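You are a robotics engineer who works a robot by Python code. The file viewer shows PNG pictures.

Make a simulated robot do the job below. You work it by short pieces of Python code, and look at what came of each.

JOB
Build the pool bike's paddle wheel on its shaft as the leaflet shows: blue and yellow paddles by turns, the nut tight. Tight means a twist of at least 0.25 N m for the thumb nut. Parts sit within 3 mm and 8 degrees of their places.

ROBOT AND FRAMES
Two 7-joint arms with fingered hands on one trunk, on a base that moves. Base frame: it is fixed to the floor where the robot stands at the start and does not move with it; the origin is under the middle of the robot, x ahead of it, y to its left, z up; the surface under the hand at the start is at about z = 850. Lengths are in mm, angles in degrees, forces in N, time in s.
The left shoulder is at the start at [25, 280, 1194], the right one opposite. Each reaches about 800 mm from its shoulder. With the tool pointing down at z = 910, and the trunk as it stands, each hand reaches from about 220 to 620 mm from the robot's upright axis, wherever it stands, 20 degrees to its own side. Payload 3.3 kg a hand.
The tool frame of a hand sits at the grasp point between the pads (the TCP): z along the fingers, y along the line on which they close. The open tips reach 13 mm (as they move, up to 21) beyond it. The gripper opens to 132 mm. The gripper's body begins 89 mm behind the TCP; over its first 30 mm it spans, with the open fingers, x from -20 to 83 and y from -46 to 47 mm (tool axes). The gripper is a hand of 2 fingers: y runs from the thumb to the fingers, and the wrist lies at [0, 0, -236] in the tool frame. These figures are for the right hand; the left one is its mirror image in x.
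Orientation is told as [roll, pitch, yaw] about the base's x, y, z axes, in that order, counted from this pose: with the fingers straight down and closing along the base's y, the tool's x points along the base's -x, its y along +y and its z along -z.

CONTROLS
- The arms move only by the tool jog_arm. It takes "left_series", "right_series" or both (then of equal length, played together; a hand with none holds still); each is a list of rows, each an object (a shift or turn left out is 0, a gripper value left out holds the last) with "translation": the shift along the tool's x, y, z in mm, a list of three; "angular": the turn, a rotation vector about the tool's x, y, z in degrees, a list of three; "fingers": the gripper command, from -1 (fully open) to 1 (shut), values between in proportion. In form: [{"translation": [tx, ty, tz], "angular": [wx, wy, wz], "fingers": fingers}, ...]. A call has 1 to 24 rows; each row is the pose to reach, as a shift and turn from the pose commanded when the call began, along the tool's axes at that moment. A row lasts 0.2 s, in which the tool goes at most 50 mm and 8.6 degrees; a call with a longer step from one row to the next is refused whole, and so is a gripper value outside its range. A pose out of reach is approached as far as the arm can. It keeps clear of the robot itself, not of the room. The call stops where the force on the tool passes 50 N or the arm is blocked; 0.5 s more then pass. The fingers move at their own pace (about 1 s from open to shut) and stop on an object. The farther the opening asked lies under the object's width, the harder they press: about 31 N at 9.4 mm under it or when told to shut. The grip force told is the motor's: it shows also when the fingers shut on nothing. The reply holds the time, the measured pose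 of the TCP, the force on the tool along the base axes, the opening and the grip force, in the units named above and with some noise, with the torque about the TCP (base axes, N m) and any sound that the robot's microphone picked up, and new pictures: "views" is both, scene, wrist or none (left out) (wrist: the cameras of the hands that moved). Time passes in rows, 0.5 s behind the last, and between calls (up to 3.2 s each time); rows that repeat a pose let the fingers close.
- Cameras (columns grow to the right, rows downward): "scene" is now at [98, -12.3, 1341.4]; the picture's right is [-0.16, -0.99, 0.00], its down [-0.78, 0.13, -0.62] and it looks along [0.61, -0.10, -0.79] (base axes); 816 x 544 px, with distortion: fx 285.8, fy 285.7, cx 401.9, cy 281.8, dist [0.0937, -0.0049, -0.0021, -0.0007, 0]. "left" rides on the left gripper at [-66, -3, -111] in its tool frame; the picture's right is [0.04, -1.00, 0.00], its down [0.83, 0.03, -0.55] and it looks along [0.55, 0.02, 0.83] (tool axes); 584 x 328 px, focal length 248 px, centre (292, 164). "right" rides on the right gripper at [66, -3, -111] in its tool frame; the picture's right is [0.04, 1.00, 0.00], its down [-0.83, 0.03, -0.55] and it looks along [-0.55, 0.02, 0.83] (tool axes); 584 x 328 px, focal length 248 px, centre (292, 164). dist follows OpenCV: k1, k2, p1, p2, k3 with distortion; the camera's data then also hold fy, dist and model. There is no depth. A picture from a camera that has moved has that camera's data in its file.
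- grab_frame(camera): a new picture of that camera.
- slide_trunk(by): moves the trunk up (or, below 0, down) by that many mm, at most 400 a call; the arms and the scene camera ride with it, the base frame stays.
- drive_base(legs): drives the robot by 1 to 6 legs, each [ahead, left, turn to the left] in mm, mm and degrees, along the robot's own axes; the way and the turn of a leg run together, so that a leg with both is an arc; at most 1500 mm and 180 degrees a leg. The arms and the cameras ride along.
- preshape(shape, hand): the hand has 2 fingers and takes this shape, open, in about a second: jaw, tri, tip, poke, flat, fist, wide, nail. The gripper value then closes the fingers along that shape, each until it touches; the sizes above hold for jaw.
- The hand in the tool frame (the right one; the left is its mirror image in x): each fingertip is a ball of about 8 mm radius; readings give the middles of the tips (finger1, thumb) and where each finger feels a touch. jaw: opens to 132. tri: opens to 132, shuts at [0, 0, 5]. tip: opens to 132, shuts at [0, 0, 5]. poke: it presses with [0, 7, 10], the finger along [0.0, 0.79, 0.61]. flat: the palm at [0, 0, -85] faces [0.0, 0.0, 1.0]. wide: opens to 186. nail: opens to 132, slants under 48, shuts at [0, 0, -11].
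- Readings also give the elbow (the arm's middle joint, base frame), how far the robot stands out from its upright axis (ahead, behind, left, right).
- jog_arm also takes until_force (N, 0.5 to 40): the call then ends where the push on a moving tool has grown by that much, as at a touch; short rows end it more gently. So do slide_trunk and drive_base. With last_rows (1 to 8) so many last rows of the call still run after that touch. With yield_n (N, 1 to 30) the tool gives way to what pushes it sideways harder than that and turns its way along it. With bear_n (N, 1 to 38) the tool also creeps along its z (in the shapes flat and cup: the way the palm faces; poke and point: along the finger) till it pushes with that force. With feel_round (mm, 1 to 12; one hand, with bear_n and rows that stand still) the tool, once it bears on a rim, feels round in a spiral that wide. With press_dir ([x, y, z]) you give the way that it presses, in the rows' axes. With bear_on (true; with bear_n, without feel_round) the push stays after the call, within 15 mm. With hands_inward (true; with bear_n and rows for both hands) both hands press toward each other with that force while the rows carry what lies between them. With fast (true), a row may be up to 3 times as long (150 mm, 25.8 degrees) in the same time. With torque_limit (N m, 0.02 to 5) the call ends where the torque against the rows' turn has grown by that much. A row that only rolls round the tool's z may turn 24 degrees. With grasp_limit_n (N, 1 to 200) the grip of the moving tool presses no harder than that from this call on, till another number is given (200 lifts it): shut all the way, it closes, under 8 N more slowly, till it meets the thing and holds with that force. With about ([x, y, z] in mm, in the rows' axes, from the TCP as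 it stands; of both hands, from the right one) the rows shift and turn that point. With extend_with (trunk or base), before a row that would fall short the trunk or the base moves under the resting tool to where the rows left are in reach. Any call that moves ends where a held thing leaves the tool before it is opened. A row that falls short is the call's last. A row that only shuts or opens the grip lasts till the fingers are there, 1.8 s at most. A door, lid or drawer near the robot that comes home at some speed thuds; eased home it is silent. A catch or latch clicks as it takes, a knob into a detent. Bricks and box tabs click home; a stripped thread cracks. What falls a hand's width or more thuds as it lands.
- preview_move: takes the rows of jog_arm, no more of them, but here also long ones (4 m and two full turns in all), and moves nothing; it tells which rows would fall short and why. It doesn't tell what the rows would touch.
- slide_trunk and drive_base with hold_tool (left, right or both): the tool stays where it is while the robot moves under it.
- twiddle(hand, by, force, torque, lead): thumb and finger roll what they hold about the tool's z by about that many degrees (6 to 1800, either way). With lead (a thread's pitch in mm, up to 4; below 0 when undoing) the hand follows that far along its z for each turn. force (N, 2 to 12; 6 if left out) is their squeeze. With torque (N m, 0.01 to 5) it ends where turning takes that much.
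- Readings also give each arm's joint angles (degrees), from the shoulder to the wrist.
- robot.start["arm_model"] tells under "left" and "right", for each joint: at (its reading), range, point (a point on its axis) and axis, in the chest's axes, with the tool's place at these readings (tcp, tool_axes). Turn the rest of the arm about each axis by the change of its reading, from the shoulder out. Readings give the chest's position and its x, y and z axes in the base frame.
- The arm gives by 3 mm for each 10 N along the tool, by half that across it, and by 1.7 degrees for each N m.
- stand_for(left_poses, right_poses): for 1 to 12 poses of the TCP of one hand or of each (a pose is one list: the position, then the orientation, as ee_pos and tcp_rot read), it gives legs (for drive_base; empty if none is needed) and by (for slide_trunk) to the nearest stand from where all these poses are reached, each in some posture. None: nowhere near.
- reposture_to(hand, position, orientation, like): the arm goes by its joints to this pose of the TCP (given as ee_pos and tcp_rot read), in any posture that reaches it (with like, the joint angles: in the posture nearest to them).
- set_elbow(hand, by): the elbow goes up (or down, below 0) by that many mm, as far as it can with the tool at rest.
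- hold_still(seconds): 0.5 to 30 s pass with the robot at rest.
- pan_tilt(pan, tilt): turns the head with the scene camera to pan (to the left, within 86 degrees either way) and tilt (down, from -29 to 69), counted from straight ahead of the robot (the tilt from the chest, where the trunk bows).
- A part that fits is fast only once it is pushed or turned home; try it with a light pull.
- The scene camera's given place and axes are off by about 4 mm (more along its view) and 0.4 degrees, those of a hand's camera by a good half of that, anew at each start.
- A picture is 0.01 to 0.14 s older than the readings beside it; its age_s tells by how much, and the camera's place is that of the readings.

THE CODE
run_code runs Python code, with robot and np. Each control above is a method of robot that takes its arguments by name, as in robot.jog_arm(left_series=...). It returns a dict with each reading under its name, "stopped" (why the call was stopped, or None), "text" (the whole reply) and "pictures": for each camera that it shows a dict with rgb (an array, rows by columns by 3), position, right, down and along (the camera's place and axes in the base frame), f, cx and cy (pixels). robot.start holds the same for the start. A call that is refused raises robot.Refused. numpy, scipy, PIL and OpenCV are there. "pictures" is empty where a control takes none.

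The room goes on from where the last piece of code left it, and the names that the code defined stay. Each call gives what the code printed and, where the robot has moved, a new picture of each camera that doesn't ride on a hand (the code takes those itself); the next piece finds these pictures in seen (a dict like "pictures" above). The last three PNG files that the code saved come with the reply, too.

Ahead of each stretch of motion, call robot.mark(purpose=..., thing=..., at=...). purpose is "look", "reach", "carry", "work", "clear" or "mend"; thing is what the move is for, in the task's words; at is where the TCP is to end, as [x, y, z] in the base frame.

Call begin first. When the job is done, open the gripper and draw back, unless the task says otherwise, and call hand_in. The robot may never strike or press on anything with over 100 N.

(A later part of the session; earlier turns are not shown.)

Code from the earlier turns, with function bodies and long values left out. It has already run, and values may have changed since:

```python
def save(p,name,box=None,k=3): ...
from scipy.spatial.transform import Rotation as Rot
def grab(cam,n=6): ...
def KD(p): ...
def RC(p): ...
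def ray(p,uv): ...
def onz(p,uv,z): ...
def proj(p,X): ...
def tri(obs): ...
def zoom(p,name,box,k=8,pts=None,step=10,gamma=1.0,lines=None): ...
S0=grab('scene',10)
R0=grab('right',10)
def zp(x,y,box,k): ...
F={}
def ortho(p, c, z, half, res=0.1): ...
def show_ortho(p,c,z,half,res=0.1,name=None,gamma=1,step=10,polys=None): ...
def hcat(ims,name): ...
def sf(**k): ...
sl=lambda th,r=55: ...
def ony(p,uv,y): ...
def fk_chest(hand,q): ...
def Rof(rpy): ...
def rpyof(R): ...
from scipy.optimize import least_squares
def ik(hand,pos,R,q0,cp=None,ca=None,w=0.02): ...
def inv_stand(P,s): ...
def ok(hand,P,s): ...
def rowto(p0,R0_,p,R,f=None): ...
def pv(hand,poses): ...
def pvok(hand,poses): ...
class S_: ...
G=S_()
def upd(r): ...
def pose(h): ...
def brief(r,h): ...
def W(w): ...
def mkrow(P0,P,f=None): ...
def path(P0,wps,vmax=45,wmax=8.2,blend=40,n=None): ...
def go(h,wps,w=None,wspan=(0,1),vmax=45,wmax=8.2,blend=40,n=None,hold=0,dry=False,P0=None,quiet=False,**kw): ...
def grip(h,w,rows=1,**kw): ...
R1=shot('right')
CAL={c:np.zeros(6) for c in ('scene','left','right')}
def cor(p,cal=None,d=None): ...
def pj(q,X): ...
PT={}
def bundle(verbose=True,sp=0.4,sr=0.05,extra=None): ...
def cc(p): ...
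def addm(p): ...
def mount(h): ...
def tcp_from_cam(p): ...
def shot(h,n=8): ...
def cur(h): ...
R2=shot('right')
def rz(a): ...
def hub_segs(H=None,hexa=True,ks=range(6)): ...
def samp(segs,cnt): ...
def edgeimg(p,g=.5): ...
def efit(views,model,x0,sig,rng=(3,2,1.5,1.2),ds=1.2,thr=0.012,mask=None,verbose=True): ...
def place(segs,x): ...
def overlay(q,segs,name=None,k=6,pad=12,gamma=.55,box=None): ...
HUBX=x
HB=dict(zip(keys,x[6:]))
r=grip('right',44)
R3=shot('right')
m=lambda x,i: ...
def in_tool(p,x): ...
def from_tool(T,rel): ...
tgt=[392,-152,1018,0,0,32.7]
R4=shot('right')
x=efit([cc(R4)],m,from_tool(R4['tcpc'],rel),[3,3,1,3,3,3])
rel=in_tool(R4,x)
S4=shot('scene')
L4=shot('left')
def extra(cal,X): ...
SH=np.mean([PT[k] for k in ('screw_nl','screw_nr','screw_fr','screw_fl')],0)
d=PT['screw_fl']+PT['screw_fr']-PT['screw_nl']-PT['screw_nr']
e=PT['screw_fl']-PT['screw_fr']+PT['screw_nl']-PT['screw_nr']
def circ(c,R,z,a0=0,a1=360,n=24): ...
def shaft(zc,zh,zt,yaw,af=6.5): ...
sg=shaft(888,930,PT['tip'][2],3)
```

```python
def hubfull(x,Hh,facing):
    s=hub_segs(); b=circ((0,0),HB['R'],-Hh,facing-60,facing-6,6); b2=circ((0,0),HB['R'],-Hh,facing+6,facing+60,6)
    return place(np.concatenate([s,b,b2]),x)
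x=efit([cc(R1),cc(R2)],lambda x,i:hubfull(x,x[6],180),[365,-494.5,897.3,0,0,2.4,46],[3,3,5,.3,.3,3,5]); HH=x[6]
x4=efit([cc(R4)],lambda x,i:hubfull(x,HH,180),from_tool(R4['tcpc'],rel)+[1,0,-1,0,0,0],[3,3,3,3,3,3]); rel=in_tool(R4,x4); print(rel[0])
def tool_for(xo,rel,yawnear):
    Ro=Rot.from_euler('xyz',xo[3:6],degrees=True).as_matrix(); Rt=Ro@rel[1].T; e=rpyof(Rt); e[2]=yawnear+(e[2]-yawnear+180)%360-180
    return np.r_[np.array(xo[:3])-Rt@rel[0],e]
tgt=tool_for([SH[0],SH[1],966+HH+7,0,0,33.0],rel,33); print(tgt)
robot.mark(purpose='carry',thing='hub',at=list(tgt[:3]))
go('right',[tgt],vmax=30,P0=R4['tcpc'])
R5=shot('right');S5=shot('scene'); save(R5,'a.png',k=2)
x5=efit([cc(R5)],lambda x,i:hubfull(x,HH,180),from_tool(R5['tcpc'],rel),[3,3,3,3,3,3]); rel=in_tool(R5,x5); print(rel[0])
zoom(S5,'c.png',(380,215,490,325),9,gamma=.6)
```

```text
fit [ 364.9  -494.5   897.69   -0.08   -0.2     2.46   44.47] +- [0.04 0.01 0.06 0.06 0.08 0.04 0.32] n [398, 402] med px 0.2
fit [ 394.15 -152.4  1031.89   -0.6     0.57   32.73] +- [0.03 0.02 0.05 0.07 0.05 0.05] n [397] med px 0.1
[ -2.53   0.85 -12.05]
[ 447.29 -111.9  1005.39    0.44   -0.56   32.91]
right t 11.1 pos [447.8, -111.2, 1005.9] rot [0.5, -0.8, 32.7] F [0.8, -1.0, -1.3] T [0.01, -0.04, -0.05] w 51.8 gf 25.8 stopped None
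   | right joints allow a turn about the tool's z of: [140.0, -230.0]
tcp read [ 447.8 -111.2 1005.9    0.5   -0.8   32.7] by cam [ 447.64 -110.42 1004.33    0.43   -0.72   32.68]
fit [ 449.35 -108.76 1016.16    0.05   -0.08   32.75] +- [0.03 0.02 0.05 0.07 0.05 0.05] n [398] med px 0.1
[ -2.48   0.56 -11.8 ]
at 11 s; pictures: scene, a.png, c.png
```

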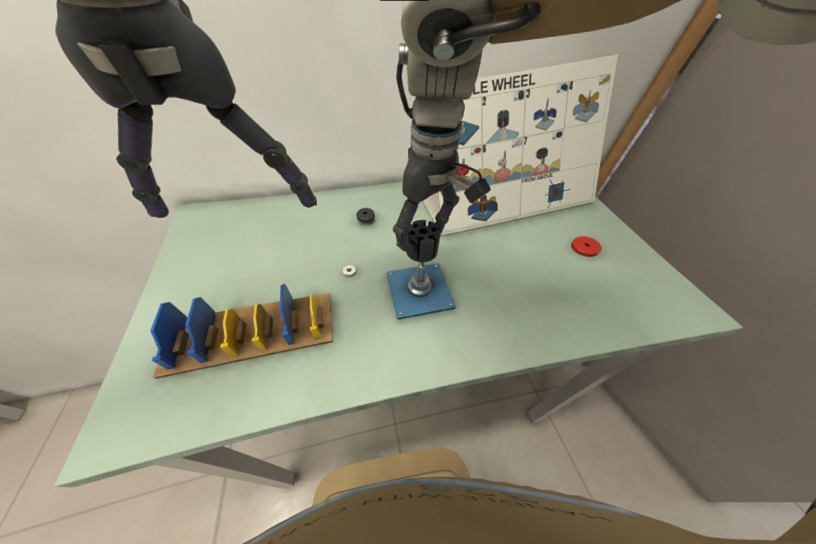

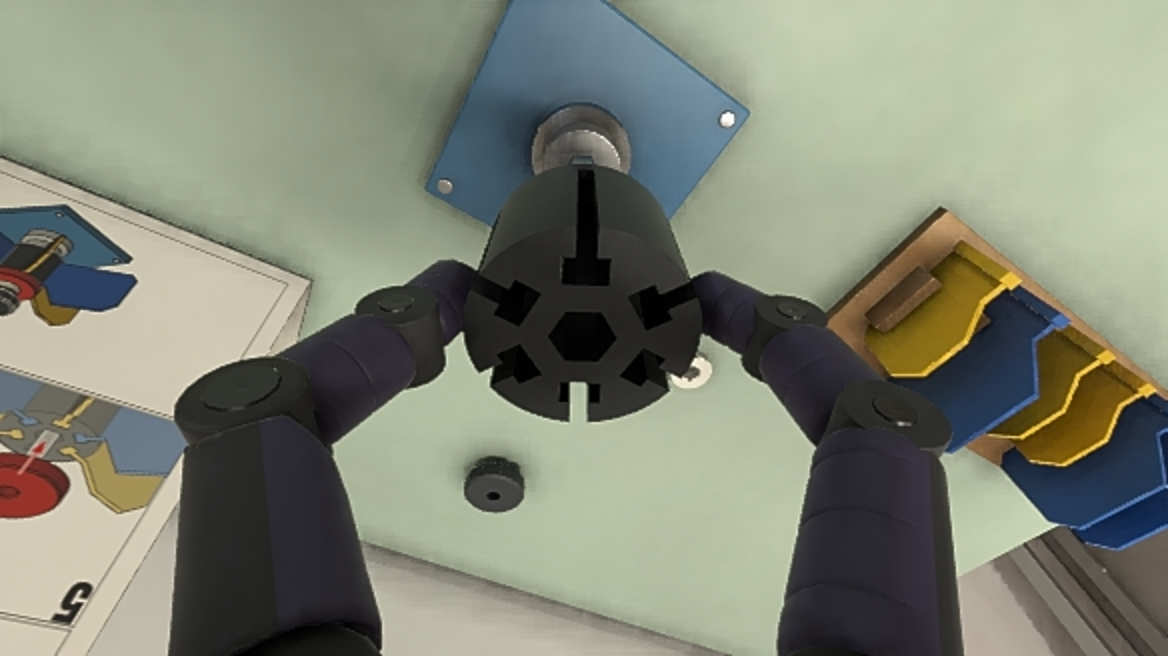

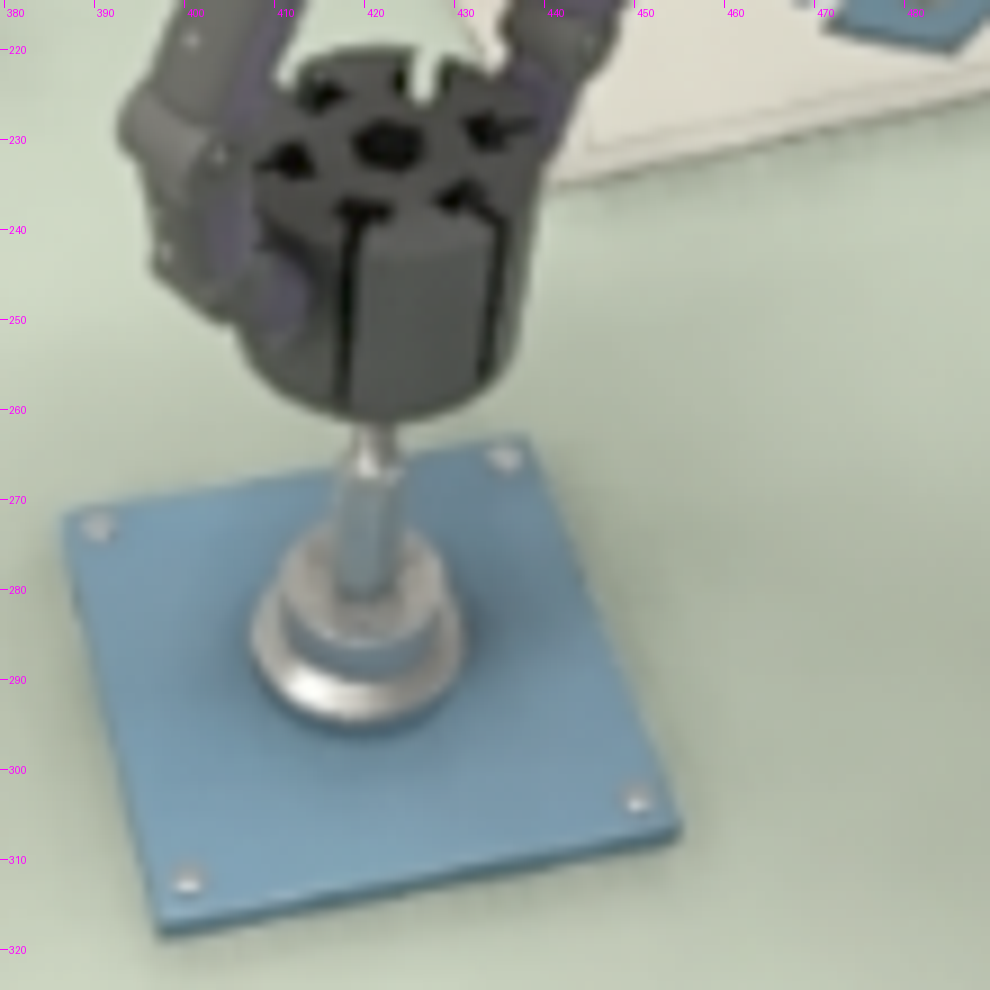

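```python
def blob(p,uv,r=6,dark=False):
    u,v=int(round(uv[0])),int(round(uv[1])); a=p['rgb'][v-r:v+r+1,u-r:u+r+1].astype(float); return a
hcat([zoom(R5,None,(208,78,238,108),12,pts=pj(cc(R5),PT['screw_fr'])),zoom(R5,None,(348,45,378,75),12,pts=pj(cc(R5),PT['screw_nl'])),zoom(R5,None,(232,228,264,260),12,pts=pj(cc(R5),PT['nut']))],'a.png')
overlay(cc(R5),shaft(887.5,930,PT['tip'][2],3),'b.png',k=14,box=(260,45,322,92),gamma=.8)
zoom(R5,'c.png',(420,95,584,280),6,pts=[pj(cc(R5),PT['T%d'%i])[0] for i in range(6)]+[pj(cc(R5),PT['rack_nr'])[0]])
```

```text
at 11 s; pictures: a.png, b.png, c.png
```

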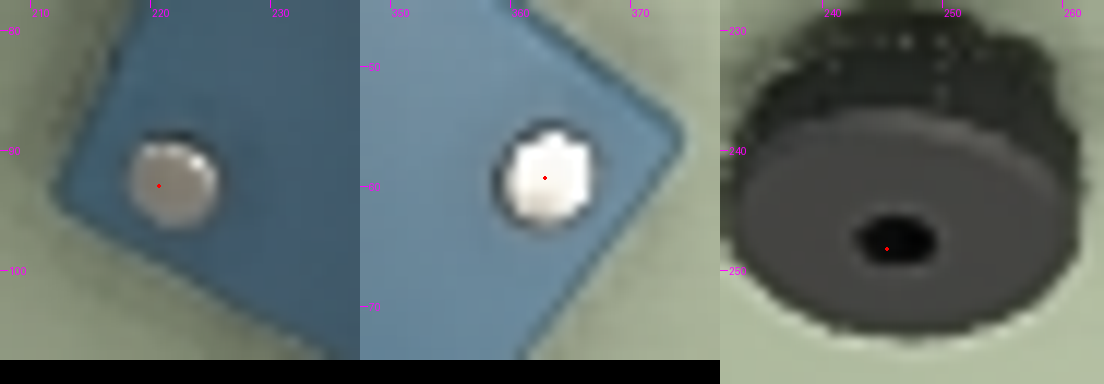

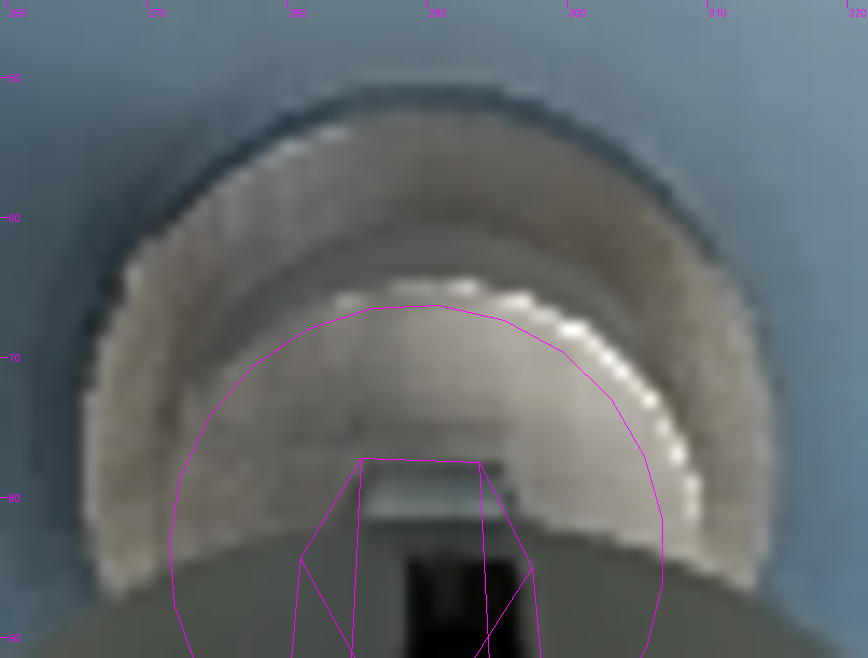

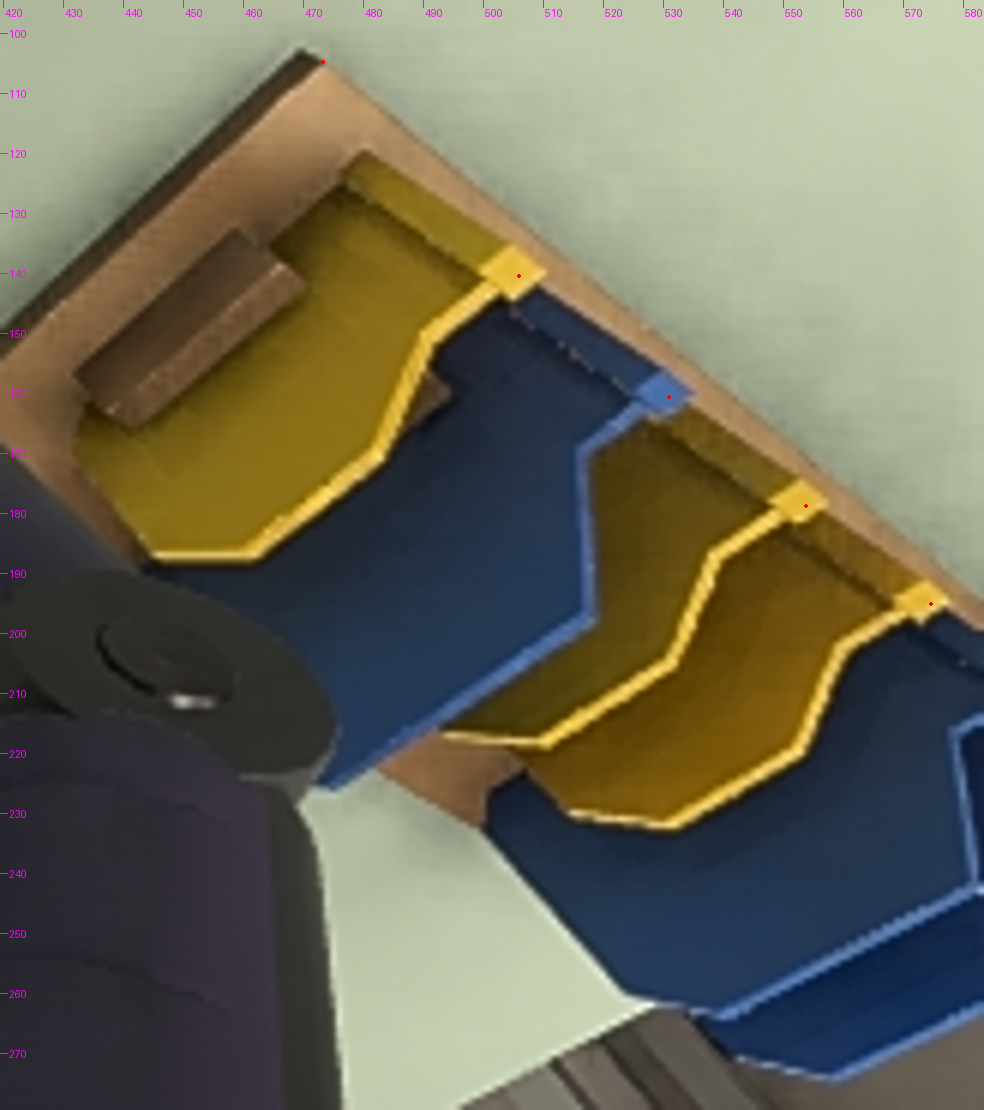

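```python
F['screw_fr']+=[(R5,zp(173,185,(208,78),12)),(S5,zp(505,458,(380,215),9))]
F['screw_nl']+=[(R5,zp(549-360,178,(348,45),12)),(S5,zp(188,882,(380,215),9))]
F['screw_nr']+=[(S5,zp(637,800,(380,215),9))]
F['screw_fl']+=[(S5,zp(98,527,(380,215),9))]
F['nut']+=[(R5,zp(896-720,241,(232,228),12))]
for i,a in zip((5,4,3,2),((513,271),(662,393),(798,500),(921,600))): F['T%d'%i].append((R5,zp(*a,(420,95),6)))
F['hubheld5']=[(R5,tuple(pj(cc(R5),x5[:3])[0])),(S5,zp(390,145,(380,215),9))]
CAL={c:np.r_[CAL[c][:6],0,0] for c in CAL}
def cor(p,cal=None,d=None):
    c=(CAL if cal is None else cal)[p['cam']].copy()
    if d is not None: c[:6]+=d
    M=RC(p); q=dict(p); q['position']=p['position']+M.T@c[:3]
    q['right'],q['down'],q['along']=Rot.from_rotvec(np.radians(c[3:6])).as_matrix()@M
    q['f']=p['f']*(1+c[6]/100); q['fy']=p.get('fy',p['f'])*(1+c[6]/100)
    q['dist']=np.array(p.get('dist',np.zeros(5)),float)+[c[7]/100,0,0,0,0]
    if p['cam']!='scene': q['cx']=p['cx']-.5;q['cy']=p['cy']-.5
    return q
def bundle(verbose=True,sp=0.4,sr=0.05,extra=None,sf=.4,sk=.3):
    names=[k for k in F if len(F[k])>1]; cams=list(CAL); shots=[]
    for k in names:
        for p,uv in F[k]:
            if not any(p is s for s in shots): shots.append(p)
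    X0=np.array([tri([(cor(p),uv) for p,uv in F[k]])[0] for k in names])
    obs=[[ (j,uv) for j,k in enumerate(names) for p,uv in F[k] if p is s] for s in shots]; ns=len(shots)
    def f(x):
        cal={c:x[8*i:8*i+8] for i,c in enumerate(cams)}; d=x[24:24+6*ns].reshape(-1,6); X=x[24+6*ns:].reshape(-1,3); res=[]
        for i,s in enumerate(shots):
            q=cor(s,cal,d[i]); js=[j for j,_ in obs[i]]; uv=np.array([u for _,u in obs[i]]); res.append(((pj(q,X[js])-uv)/0.25).ravel())
        for c in cams:
            a,b=(3,.35) if c=='scene' else (1.6,.2)
            res.append(np.r_[cal[c][:3]/a,cal[c][3:6]/b,cal[c][6]/sf,cal[c][7]/sk])
        res.append((d/np.array([sp]*3+[sr]*3)).ravel())
        if extra: res.append(extra(cal,dict(zip(names,X))))
        return np.concatenate(res)
    x0=np.r_[np.concatenate([CAL[c] for c in cams]),np.zeros(6*ns),X0.ravel()]
    r=least_squares(f,x0,loss='soft_l1',f_scale=2.); x=r.x; sd=np.sqrt(np.diag(np.linalg.inv(r.jac.T@r.jac))); print('cost',r.cost)
    for i,c in enumerate(cams): CAL[c]=x[8*i:8*i+8].copy(); print(c,CAL[c],'+-',sd[8*i:8*i+8])
    d=x[24:24+6*ns].reshape(-1,6)
    for i,s in enumerate(shots): s['d']=d[i]
    X=x[24+6*ns:].reshape(-1,3); SX=sd[24+6*ns:].reshape(-1,3)
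    for j,k in enumerate(names):
        PT[k]=X[j]
        if verbose: print(k,X[j],'+-',SX[j],'max res',np.round(max(np.abs(pj(cor(p,d=p['d']),X[j])[0]-uv).max() for p,uv in F[k]),2))
    print('shot dev',np.abs(d).max(0))
def shaftpos(): return np.mean([PT[k] for k in ('screw_nl','screw_nr','screw_fr','screw_fl')],0)
for kw in (dict(sf=.01,sk=.01),dict(sf=.5,sk=.5)):
    bundle(extra=extra,verbose=kw['sf']>.1,**kw); SH=shaftpos()
    kk=list(HB)
    xx=efit([cc(R1),cc(R2)],lambda x,i:place(hub_segs()*x[6],x),[*PT['hub'],0,0,2.4,1],[3,3,5,.3,.3,3,.05]); print('scale',xx[6])
    x5=efit([cc(R5)],lambda x,i:place(hub_segs()*xx[6],x),x5,[3,3,3,3,3,3]); print('SH',SH,'hub-SH',x5[:2]-SH[:2],PT['hubheld5'])
```

```text
cost 26.625976584159368
scene [ 1.35 -0.88  2.62 -0.   -0.08  0.09  0.    0.  ] +- [1.28 1.43 1.39 0.13 0.12 0.1  0.01 0.01]
left [-0.27  0.29 -2.94 -0.1  -0.06  0.16 -0.   -0.  ] +- [1.16 1.23 1.52 0.17 0.13 0.12 0.01 0.01]
right [ 0.37 -0.05  2.14 -0.01 -0.2   0.22  0.    0.  ] +- [0.91 1.08 1.33 0.1  0.09 0.08 0.01 0.01]
shot dev [0.64 0.36 1.01 0.02 0.03 0.02]
fit [ 365.59 -494.53  896.47   -0.14    0.08    2.53    1.01] +- [0.06 0.01 0.11 0.1  0.09 0.05 0.  ] n [348, 354] med px 0.2
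scale 1.0132648525064383
fit [ 450.04 -108.57 1016.08    0.09    0.24   32.86] +- [0.05 0.03 0.08 0.1  0.1  0.06] n [373] med px 0.1
SH [ 448.6  -109.52  860.76] hub-SH [1.44 0.96] [ 450.21 -108.45 1015.84]
cost 23.619714805949233
scene [ 1.59 -1.23  2.14  0.02 -0.08  0.08  0.16  0.13] +- [1.3  1.47 2.21 0.14 0.13 0.1  0.39 0.37]
left [-0.14 -0.12 -1.21 -0.09 -0.04  0.12 -0.48 -0.12] +- [1.18 1.22 1.52 0.17 0.14 0.12 0.46 0.33]
right [ 0.   -0.07  0.66 -0.01 -0.22  0.21  0.58  0.03] +- [0.93 1.11 1.32 0.11 0.1  0.08 0.35 0.17]
screw_nl [394.9  -61.46 860.61] +- [0.96 0.91 1.54] max res 0.34
screw_nr [ 400.5  -163.6   860.59] +- [0.96 0.92 1.54] max res 0.3
screw_fl [497.2  -56.   860.61] +- [1.06 1.01 1.55] max res 0.14
screw_fr [ 502.78 -157.9   860.66] +- [1.02 1.   1.54] max res 0.11
tip [ 448.88 -109.68  965.17] +- [0.99 0.95 1.59] max res 0.13
washer [524.29  32.52 858.06] +- [1.23 1.2  1.94] max res 0.2
nut [695.83 -18.99 871.16] +- [1.44 1.27 1.8 ] max res 0.19
red [ 508.89 -510.23  859.94] +- [1.49 1.14 1.82] max res 0.29
hub [ 365.88 -494.75  895.77] +- [1.19 0.97 1.72] max res 0.16
T0 [355.81 325.69 896.63] +- [1.21 1.58 1.7 ] max res 0.25
T1 [358.06 279.55 896.91] +- [1.16 1.41 1.68] max res 0.18
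T2 [360.26 233.92 896.89] +- [1.11 1.27 1.67] max res 0.19
T3 [362.67 187.94 896.82] +- [1.07 1.16 1.65] max res 0.12
T4 [365.21 142.11 896.93] +- [1.04 1.08 1.63] max res 0.19
T5 [367.41  96.42 897.11] +- [1.01 1.02 1.62] max res 0.23
rack_nr [359.51  70.94 856.22] +- [1.04 1.02 1.69] max res 0.08
hubheld [ 396.04 -151.24 1028.64] +- [1.04 0.95 1.57] max res 0.11
hubheld5 [ 450.51 -108.73 1015.69] +- [1.07 1.   1.63] max res 0.17
shot dev [0.54 0.39 0.8  0.02 0.02 0.02]
fit [ 365.67 -494.79  896.17   -0.15    0.07    2.53    1.02] +- [0.07 0.02 0.11 0.1  0.09 0.05 0.  ] n [349, 354] med px 0.2
scale 1.0210034981642955
fit [ 450.41 -108.8  1015.81    0.13    0.26   32.86] +- [0.05 0.03 0.08 0.1  0.1  0.06] n [373] med px 0.1
SH [ 448.84 -109.74  860.62] hub-SH [1.57 0.95] [ 450.51 -108.73 1015.69]
at 11 s; pictures: none, as the robot has not moved
```

```python
P=R5['tcpc'].copy(); T=P+[-1.5,-.95,0,0,0,.15]; a=T.copy(); a[2]-=8; b=T.copy(); b[2]=916
robot.mark(purpose='carry',thing='hub',at=[b[0],b[1],920])
go('right',[a,b],vmax=8,blend=3,P0=P,until_force=6)
R6=shot('right');S6=shot('scene'); save(R6,'a.png',k=2)
zoom(S6,'c.png',(380,215,490,325),9,gamma=.6)
```

```text
right t 15.2 pos [446.2, -112.9, 925.8] rot [0.6, -0.6, 33.1] F [-1.9, 0.5, -0.8] T [-0.02, 0.01, 0.02] w 51.7 gf 25.7 stopped stopped in row 13 (right hand): the force on the tool changed by as much as was asked; the commanded pose now lies on the row's line, as far along as the tool got
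   | right joints allow a turn about the tool's z of: [140.0, -230.0]
   | stopped in row 13 (right hand): the force on the tool changed by as much as was asked; the commanded pose now lies on the row's line, as far along as the tool got
tcp read [ 446.2 -112.9  925.8    0.6   -0.6   33.1] by cam [ 446.72 -112.46  924.45    0.52   -0.65   33.11]
at 15 s; pictures: scene, a.png, c.png
```

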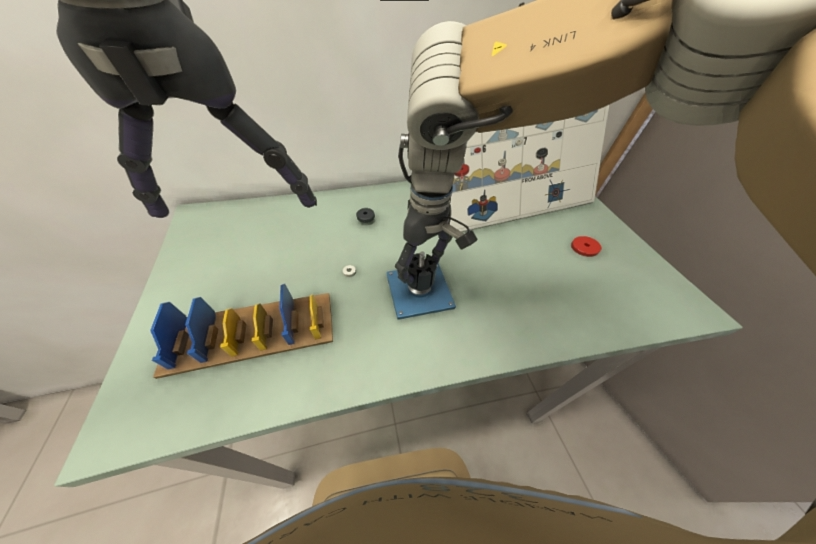

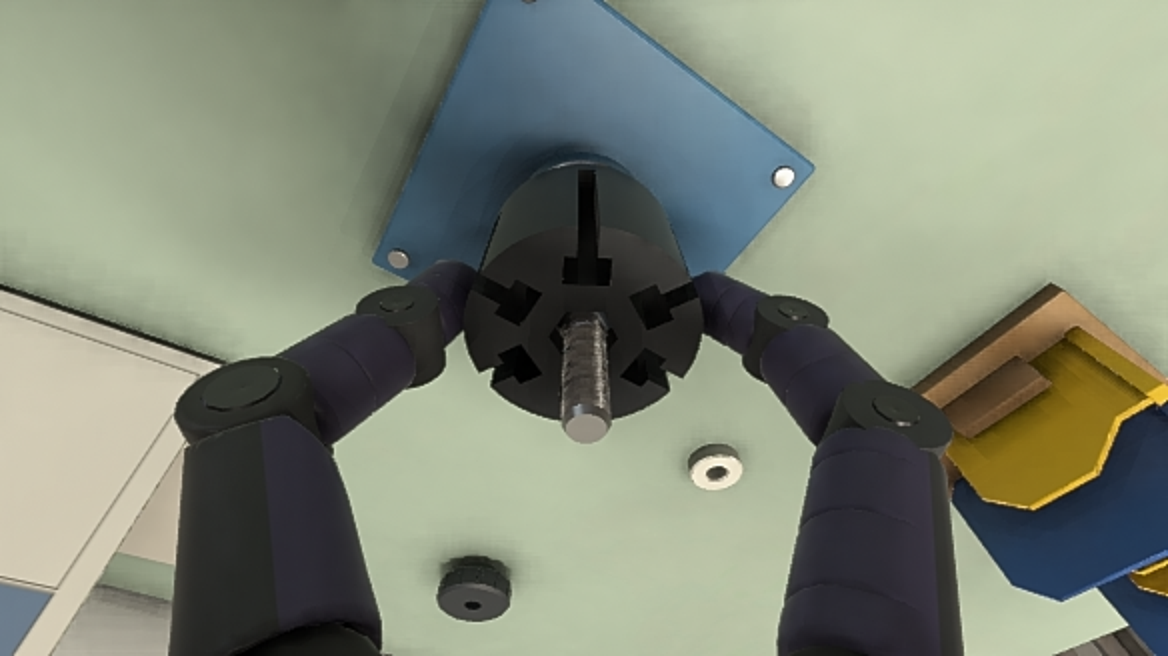

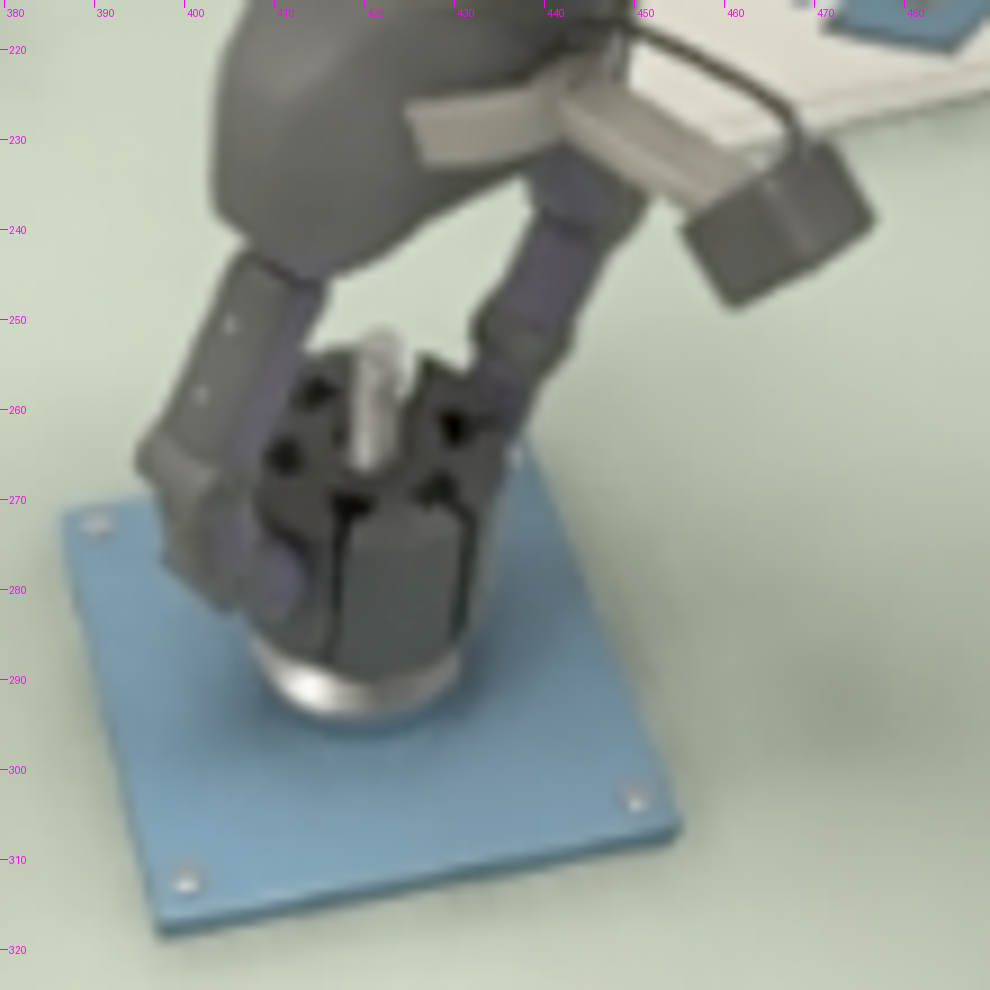

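```python
robot.mark(purpose='work',thing='hub',at=[446.7,-112.5,922])
r=upd(robot.jog_arm(right_series=[{}]*6,bear_n=10)); brief(r,'right'); print(r.get('right_mean force'))
R7=shot('right')
mk=lambda i,u,P: ~((np.abs(u[:,0]-293)<15)&(u[:,1]>156))
x7=efit([cc(R7)],lambda x,i:place(hub_segs(hexa=False)*1.021,x),[448.8,-109.7,934.5,0,0,33],[3,3,3,3,3,3],mask=mk)
overlay(cc(R7),place(hub_segs()*1.021,x7),'a.png',k=7,pad=20,gamma=.45)
```

```text
right t 16.6 pos [446.4, -111.0, 925.1] rot [0.5, -0.9, 33.1] F [-2.3, 1.2, 10.4] T [-0.04, 0.0, 0.0] w 51.7 gf 25.7 stopped None
   | right joints allow a turn about the tool's z of: [140.0, -230.0]
[-2.17, 1.21, 7.29]
tcp read [ 446.4 -111.   925.1    0.5   -0.9   33.1] by cam [ 445.93 -112.21  923.58    0.54   -0.86   33.14]
fit [ 448.3  -110.14  934.86    0.04    0.14   33.25] +- [0.05 0.04 0.08 0.1  0.11 0.06] n [284] med px 0.11
at 17 s; pictures: scene, a.png
```

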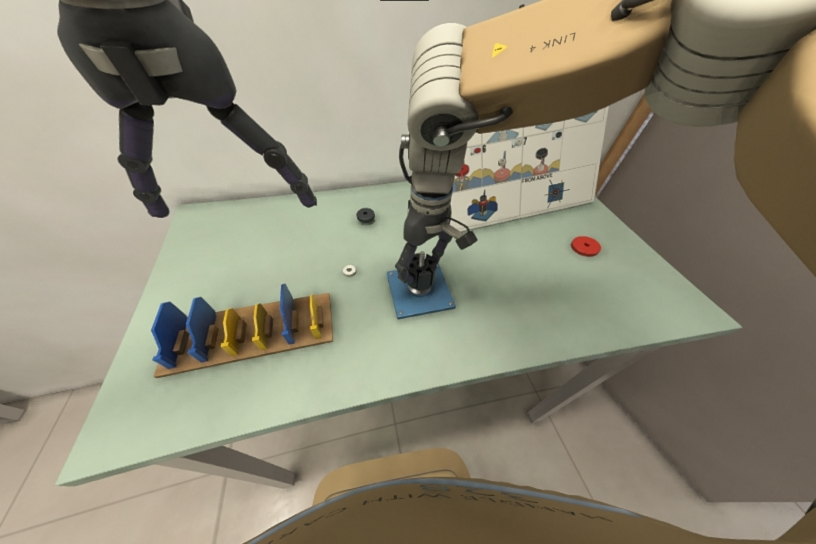

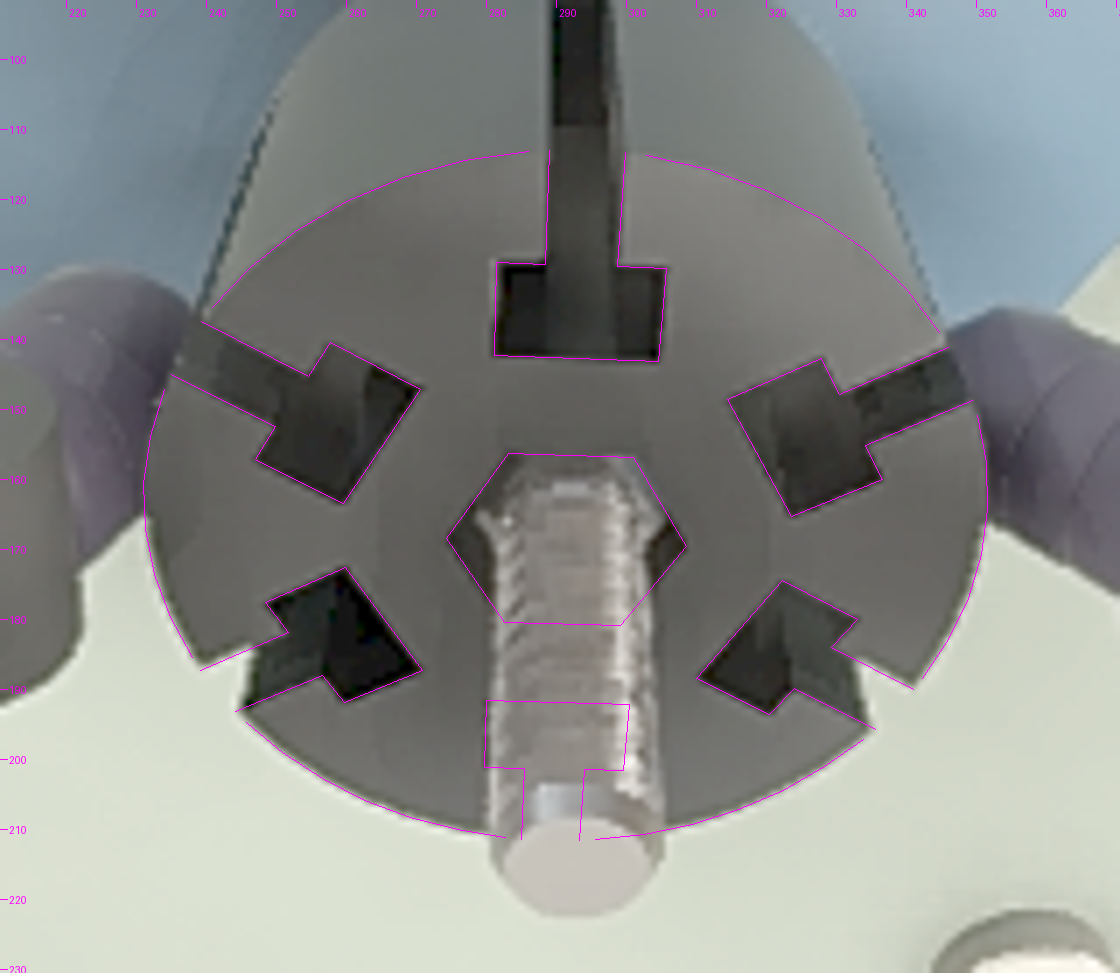

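```python
HB={k:v*1.021 for k,v in HB.items()}; HH*=1.021; print(HB,HH)
ims=[]
for z in (886,889.5):
    sg=np.concatenate([circ(SH,17.8,z),circ(SH,6.7/np.cos(np.pi/6),z,3,363,6)])
    ims.append([overlay(cc(S4),sg,k=14,box=(402,266,436,298),gamma=.8),overlay(cc(L4),sg,k=14,box=(452,0,494,32),gamma=.8),overlay(cc(R5),sg,k=9,box=(262,46,318,92),gamma=.8)])
hcat(ims[0],'a.png');hcat(ims[1],'b.png')
```

```text
{'R': np.float64(29.000423225574842), 'af': np.float64(7.2212612255185515), 'r0': np.float64(14.64310727215479), 'r1': np.float64(21.336271987904762), 'hw': np.float64(5.306205038274263), 'nw': np.float64(2.2722525540904948)} 45.40651939358673
at 17 s; pictures: a.png, b.png
```

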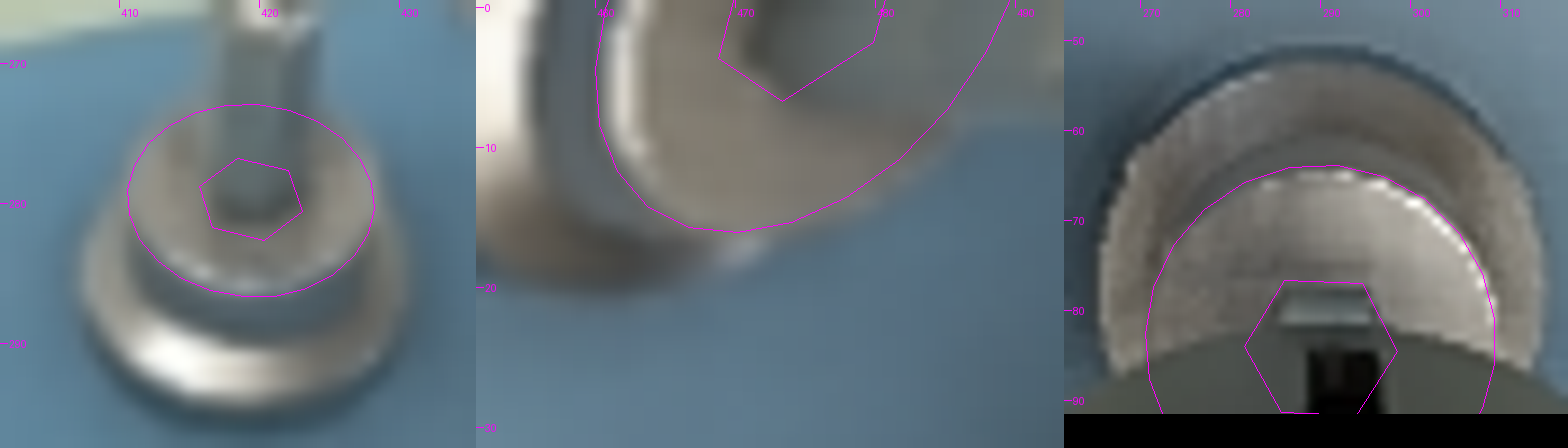

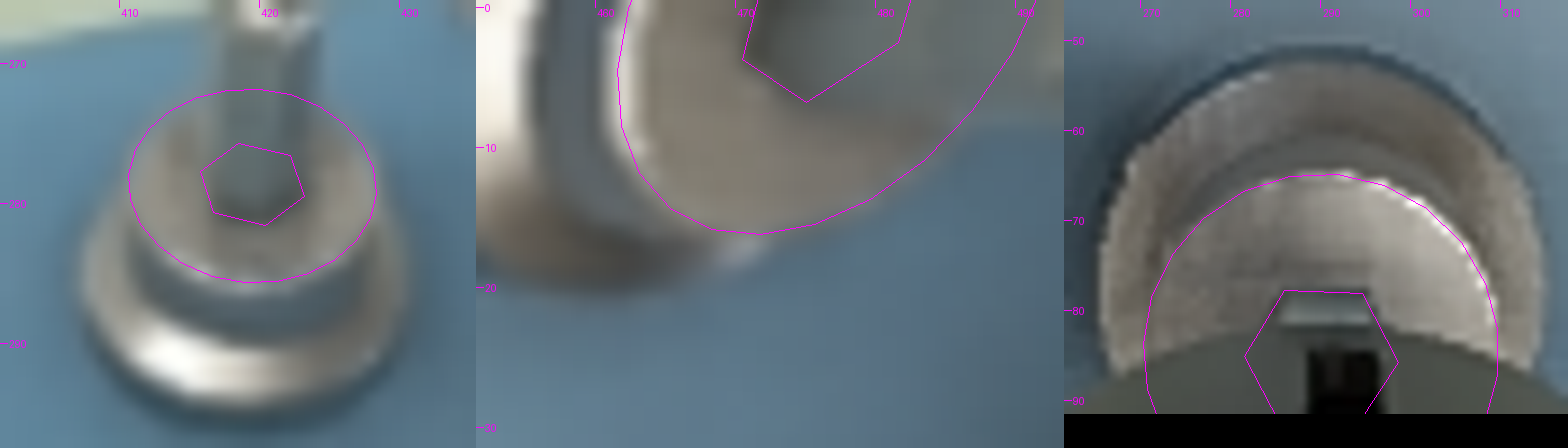

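```python
q=cc(S0)
for uv in [(600,368),(650,435),(708,501),(810,503)]: print(uv,onz(q,uv,0))
for uv in [(290,100),(330,250)]: pass
print('R1 partition edge',[onz(cc(R1),uv,850) for uv in [(74,0),(130,150)]])
def pvB(s,seq,hand='left'):
    P0=pose(hand); Q=inv_stand([list(a) for a in seq],s)
    rows=[]
    for a,b in zip(seq,Q):
        b[5]=a[5]-s[2]; rows.append(mkrow(P0,np.array(b)))
    r=robot.preview_move(**{hand+'_series':rows}); return r['text'].split('\n')[0][:330]
slot=lambda th,r=43:[SH[0]+r*np.cos(np.radians(th)),SH[1]+r*np.sin(np.radians(th))]
def job(y,gy,th):
    return [[392,y,990,0,0,gy],[392,y,890,0,0,gy],[392,y,990,0,0,gy],[420,40,1000,0,0,gy+(th-3)*.6],[*slot(th),985,0,0,gy+th-3],[*slot(th),925,0,0,gy+th-3]]
for s in [(100,-170,0),(90,-150,0),(110,-140,0)]:
    print(s)
    for y,gy,th in [(143,183,33),(281,183,-87),(327,3,153),(97,183,-27),(189,183,-147),(235,3,93)]:
        print('  ',y,gy,th,pvB(s,[[440,50,1080,0,0,gy/2]]+job(y,gy,th)))
```

```text
(600, 368) [  481.51 -1014.3      0.  ]
(650, 435) [  208.22 -1036.67     0.  ]
(708, 501) [    7.  -1078.6     0. ]
(810, 503) [  -26.95 -1391.54     0.  ]
R1 partition edge [array([ 311.31, -655.64,  850.  ]), array([ 437.04, -648.7 ,  850.  ])]
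(100, -170, 0)
   143 183 33 every row is in reach
   281 183 -87 every row is in reach
   327 3 153 left hand would fall short: row 2, 3, 4, 5 (row 2: joint 3, 5 at its end (1 is at the shoulder); short by 51.0 mm and 0.0 degrees; another posture of the arm reaches the last pose; with extend_with the robot looks for a place from which the rows are in reach)
   97 183 -27 every row is in reach
   189 183 -147 every row is in reach
   235 3 93 every row is in reach
(90, -150, 0)
   143 183 33 every row is in reach
   281 183 -87 left hand would fall short: row 6 (row 6: the arm would meet the robot's body; short by 7.0 mm and 1.0 degrees; another posture of the arm reaches the last pose; with extend_with the robot looks for a place from which the rows are in reach)
   327 3 153 left hand would fall short: row 2, 4 (row 2: joint 3, 5 at its end (1 is at the shoulder); short by 18.0 mm and 0.0 degrees; another posture of the arm reaches the last pose; with extend_with the robot looks for a place from which the rows are in reach)
   97 183 -27 every row is in reach
   189 183 -147 every row is in reach
   235 3 93 every row is in reach
(110, -140, 0)
   143 183 33 every row is in reach
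   281 183 -87 left hand would fall short: row 6 (row 6: the arm would meet the robot's body; short by 14.0 mm and 3.0 degrees; another posture of the arm reaches the last pose; with extend_with the robot looks for a place from which the rows are in reach)
   327 3 153 left hand would fall short: row 2, 4 (row 2: joint 3, 5 at its end (1 is at the shoulder); short by 29.0 mm and 0.0 degrees; another posture of the arm reaches the last pose; with extend_with the robot looks for a place from which the rows are in reach)
   97 183 -27 every row is in reach
   189 183 -147 every row is in reach
   235 3 93 every row is in reach
at 17 s; pictures: scene
```

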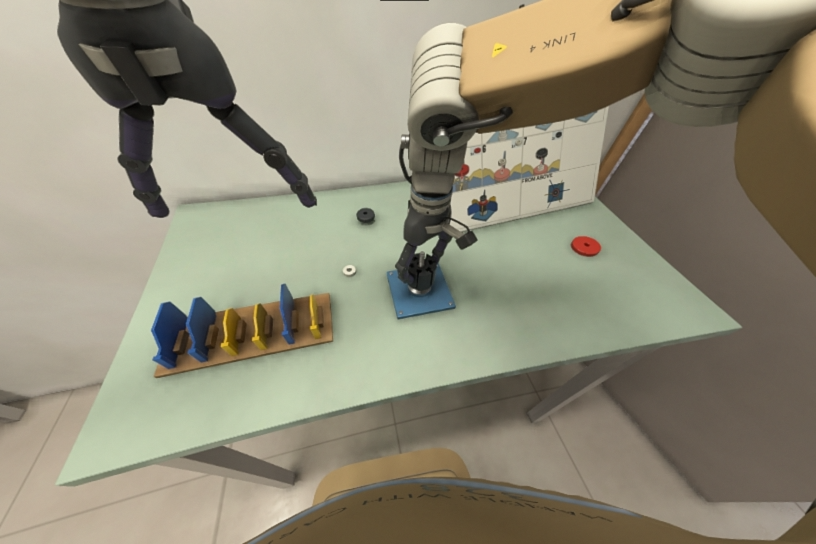

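```python
tgt=[380,-215,1020,0,0,80]
robot.mark(purpose='clear',thing='hub',at=tgt[:3])
grip('right',80)
P=cur('right')
go('right',[[P[0],P[1],1005,0,0,36],tgt],blend=25,P0=P,w=110,wspan=(.3,1))
R8=shot('right');S8=shot('scene'); save(R8,'a.png',k=2)
zoom(S8,'c.png',(380,215,490,325),9,gamma=.6)
```

```text
right t 18.7 pos [446.1, -112.1, 925.3] rot [0.5, -0.8, 33.1] F [0.2, 0.4, 0.0] T [-0.06, 0.0, 0.01] w 78.4 gf 0.1 stopped None
   | right joints allow a turn about the tool's z of: [140.0, -230.0]
right t 21.5 pos [380.2, -213.4, 1015.0] rot [0.1, -0.1, 79.6] F [0.3, -0.2, 0.0] T [0.0, -0.01, 0.02] w 107.6 gf 0.1 stopped None
   | right joints allow a turn about the tool's z of: [170.0, -180.0]
tcp read [ 380.2 -213.4 1015.     0.1   -0.1   79.6] by cam [ 379.87 -212.84 1014.35    0.15    0.09   79.74]
at 21 s; pictures: scene, a.png, c.png
```

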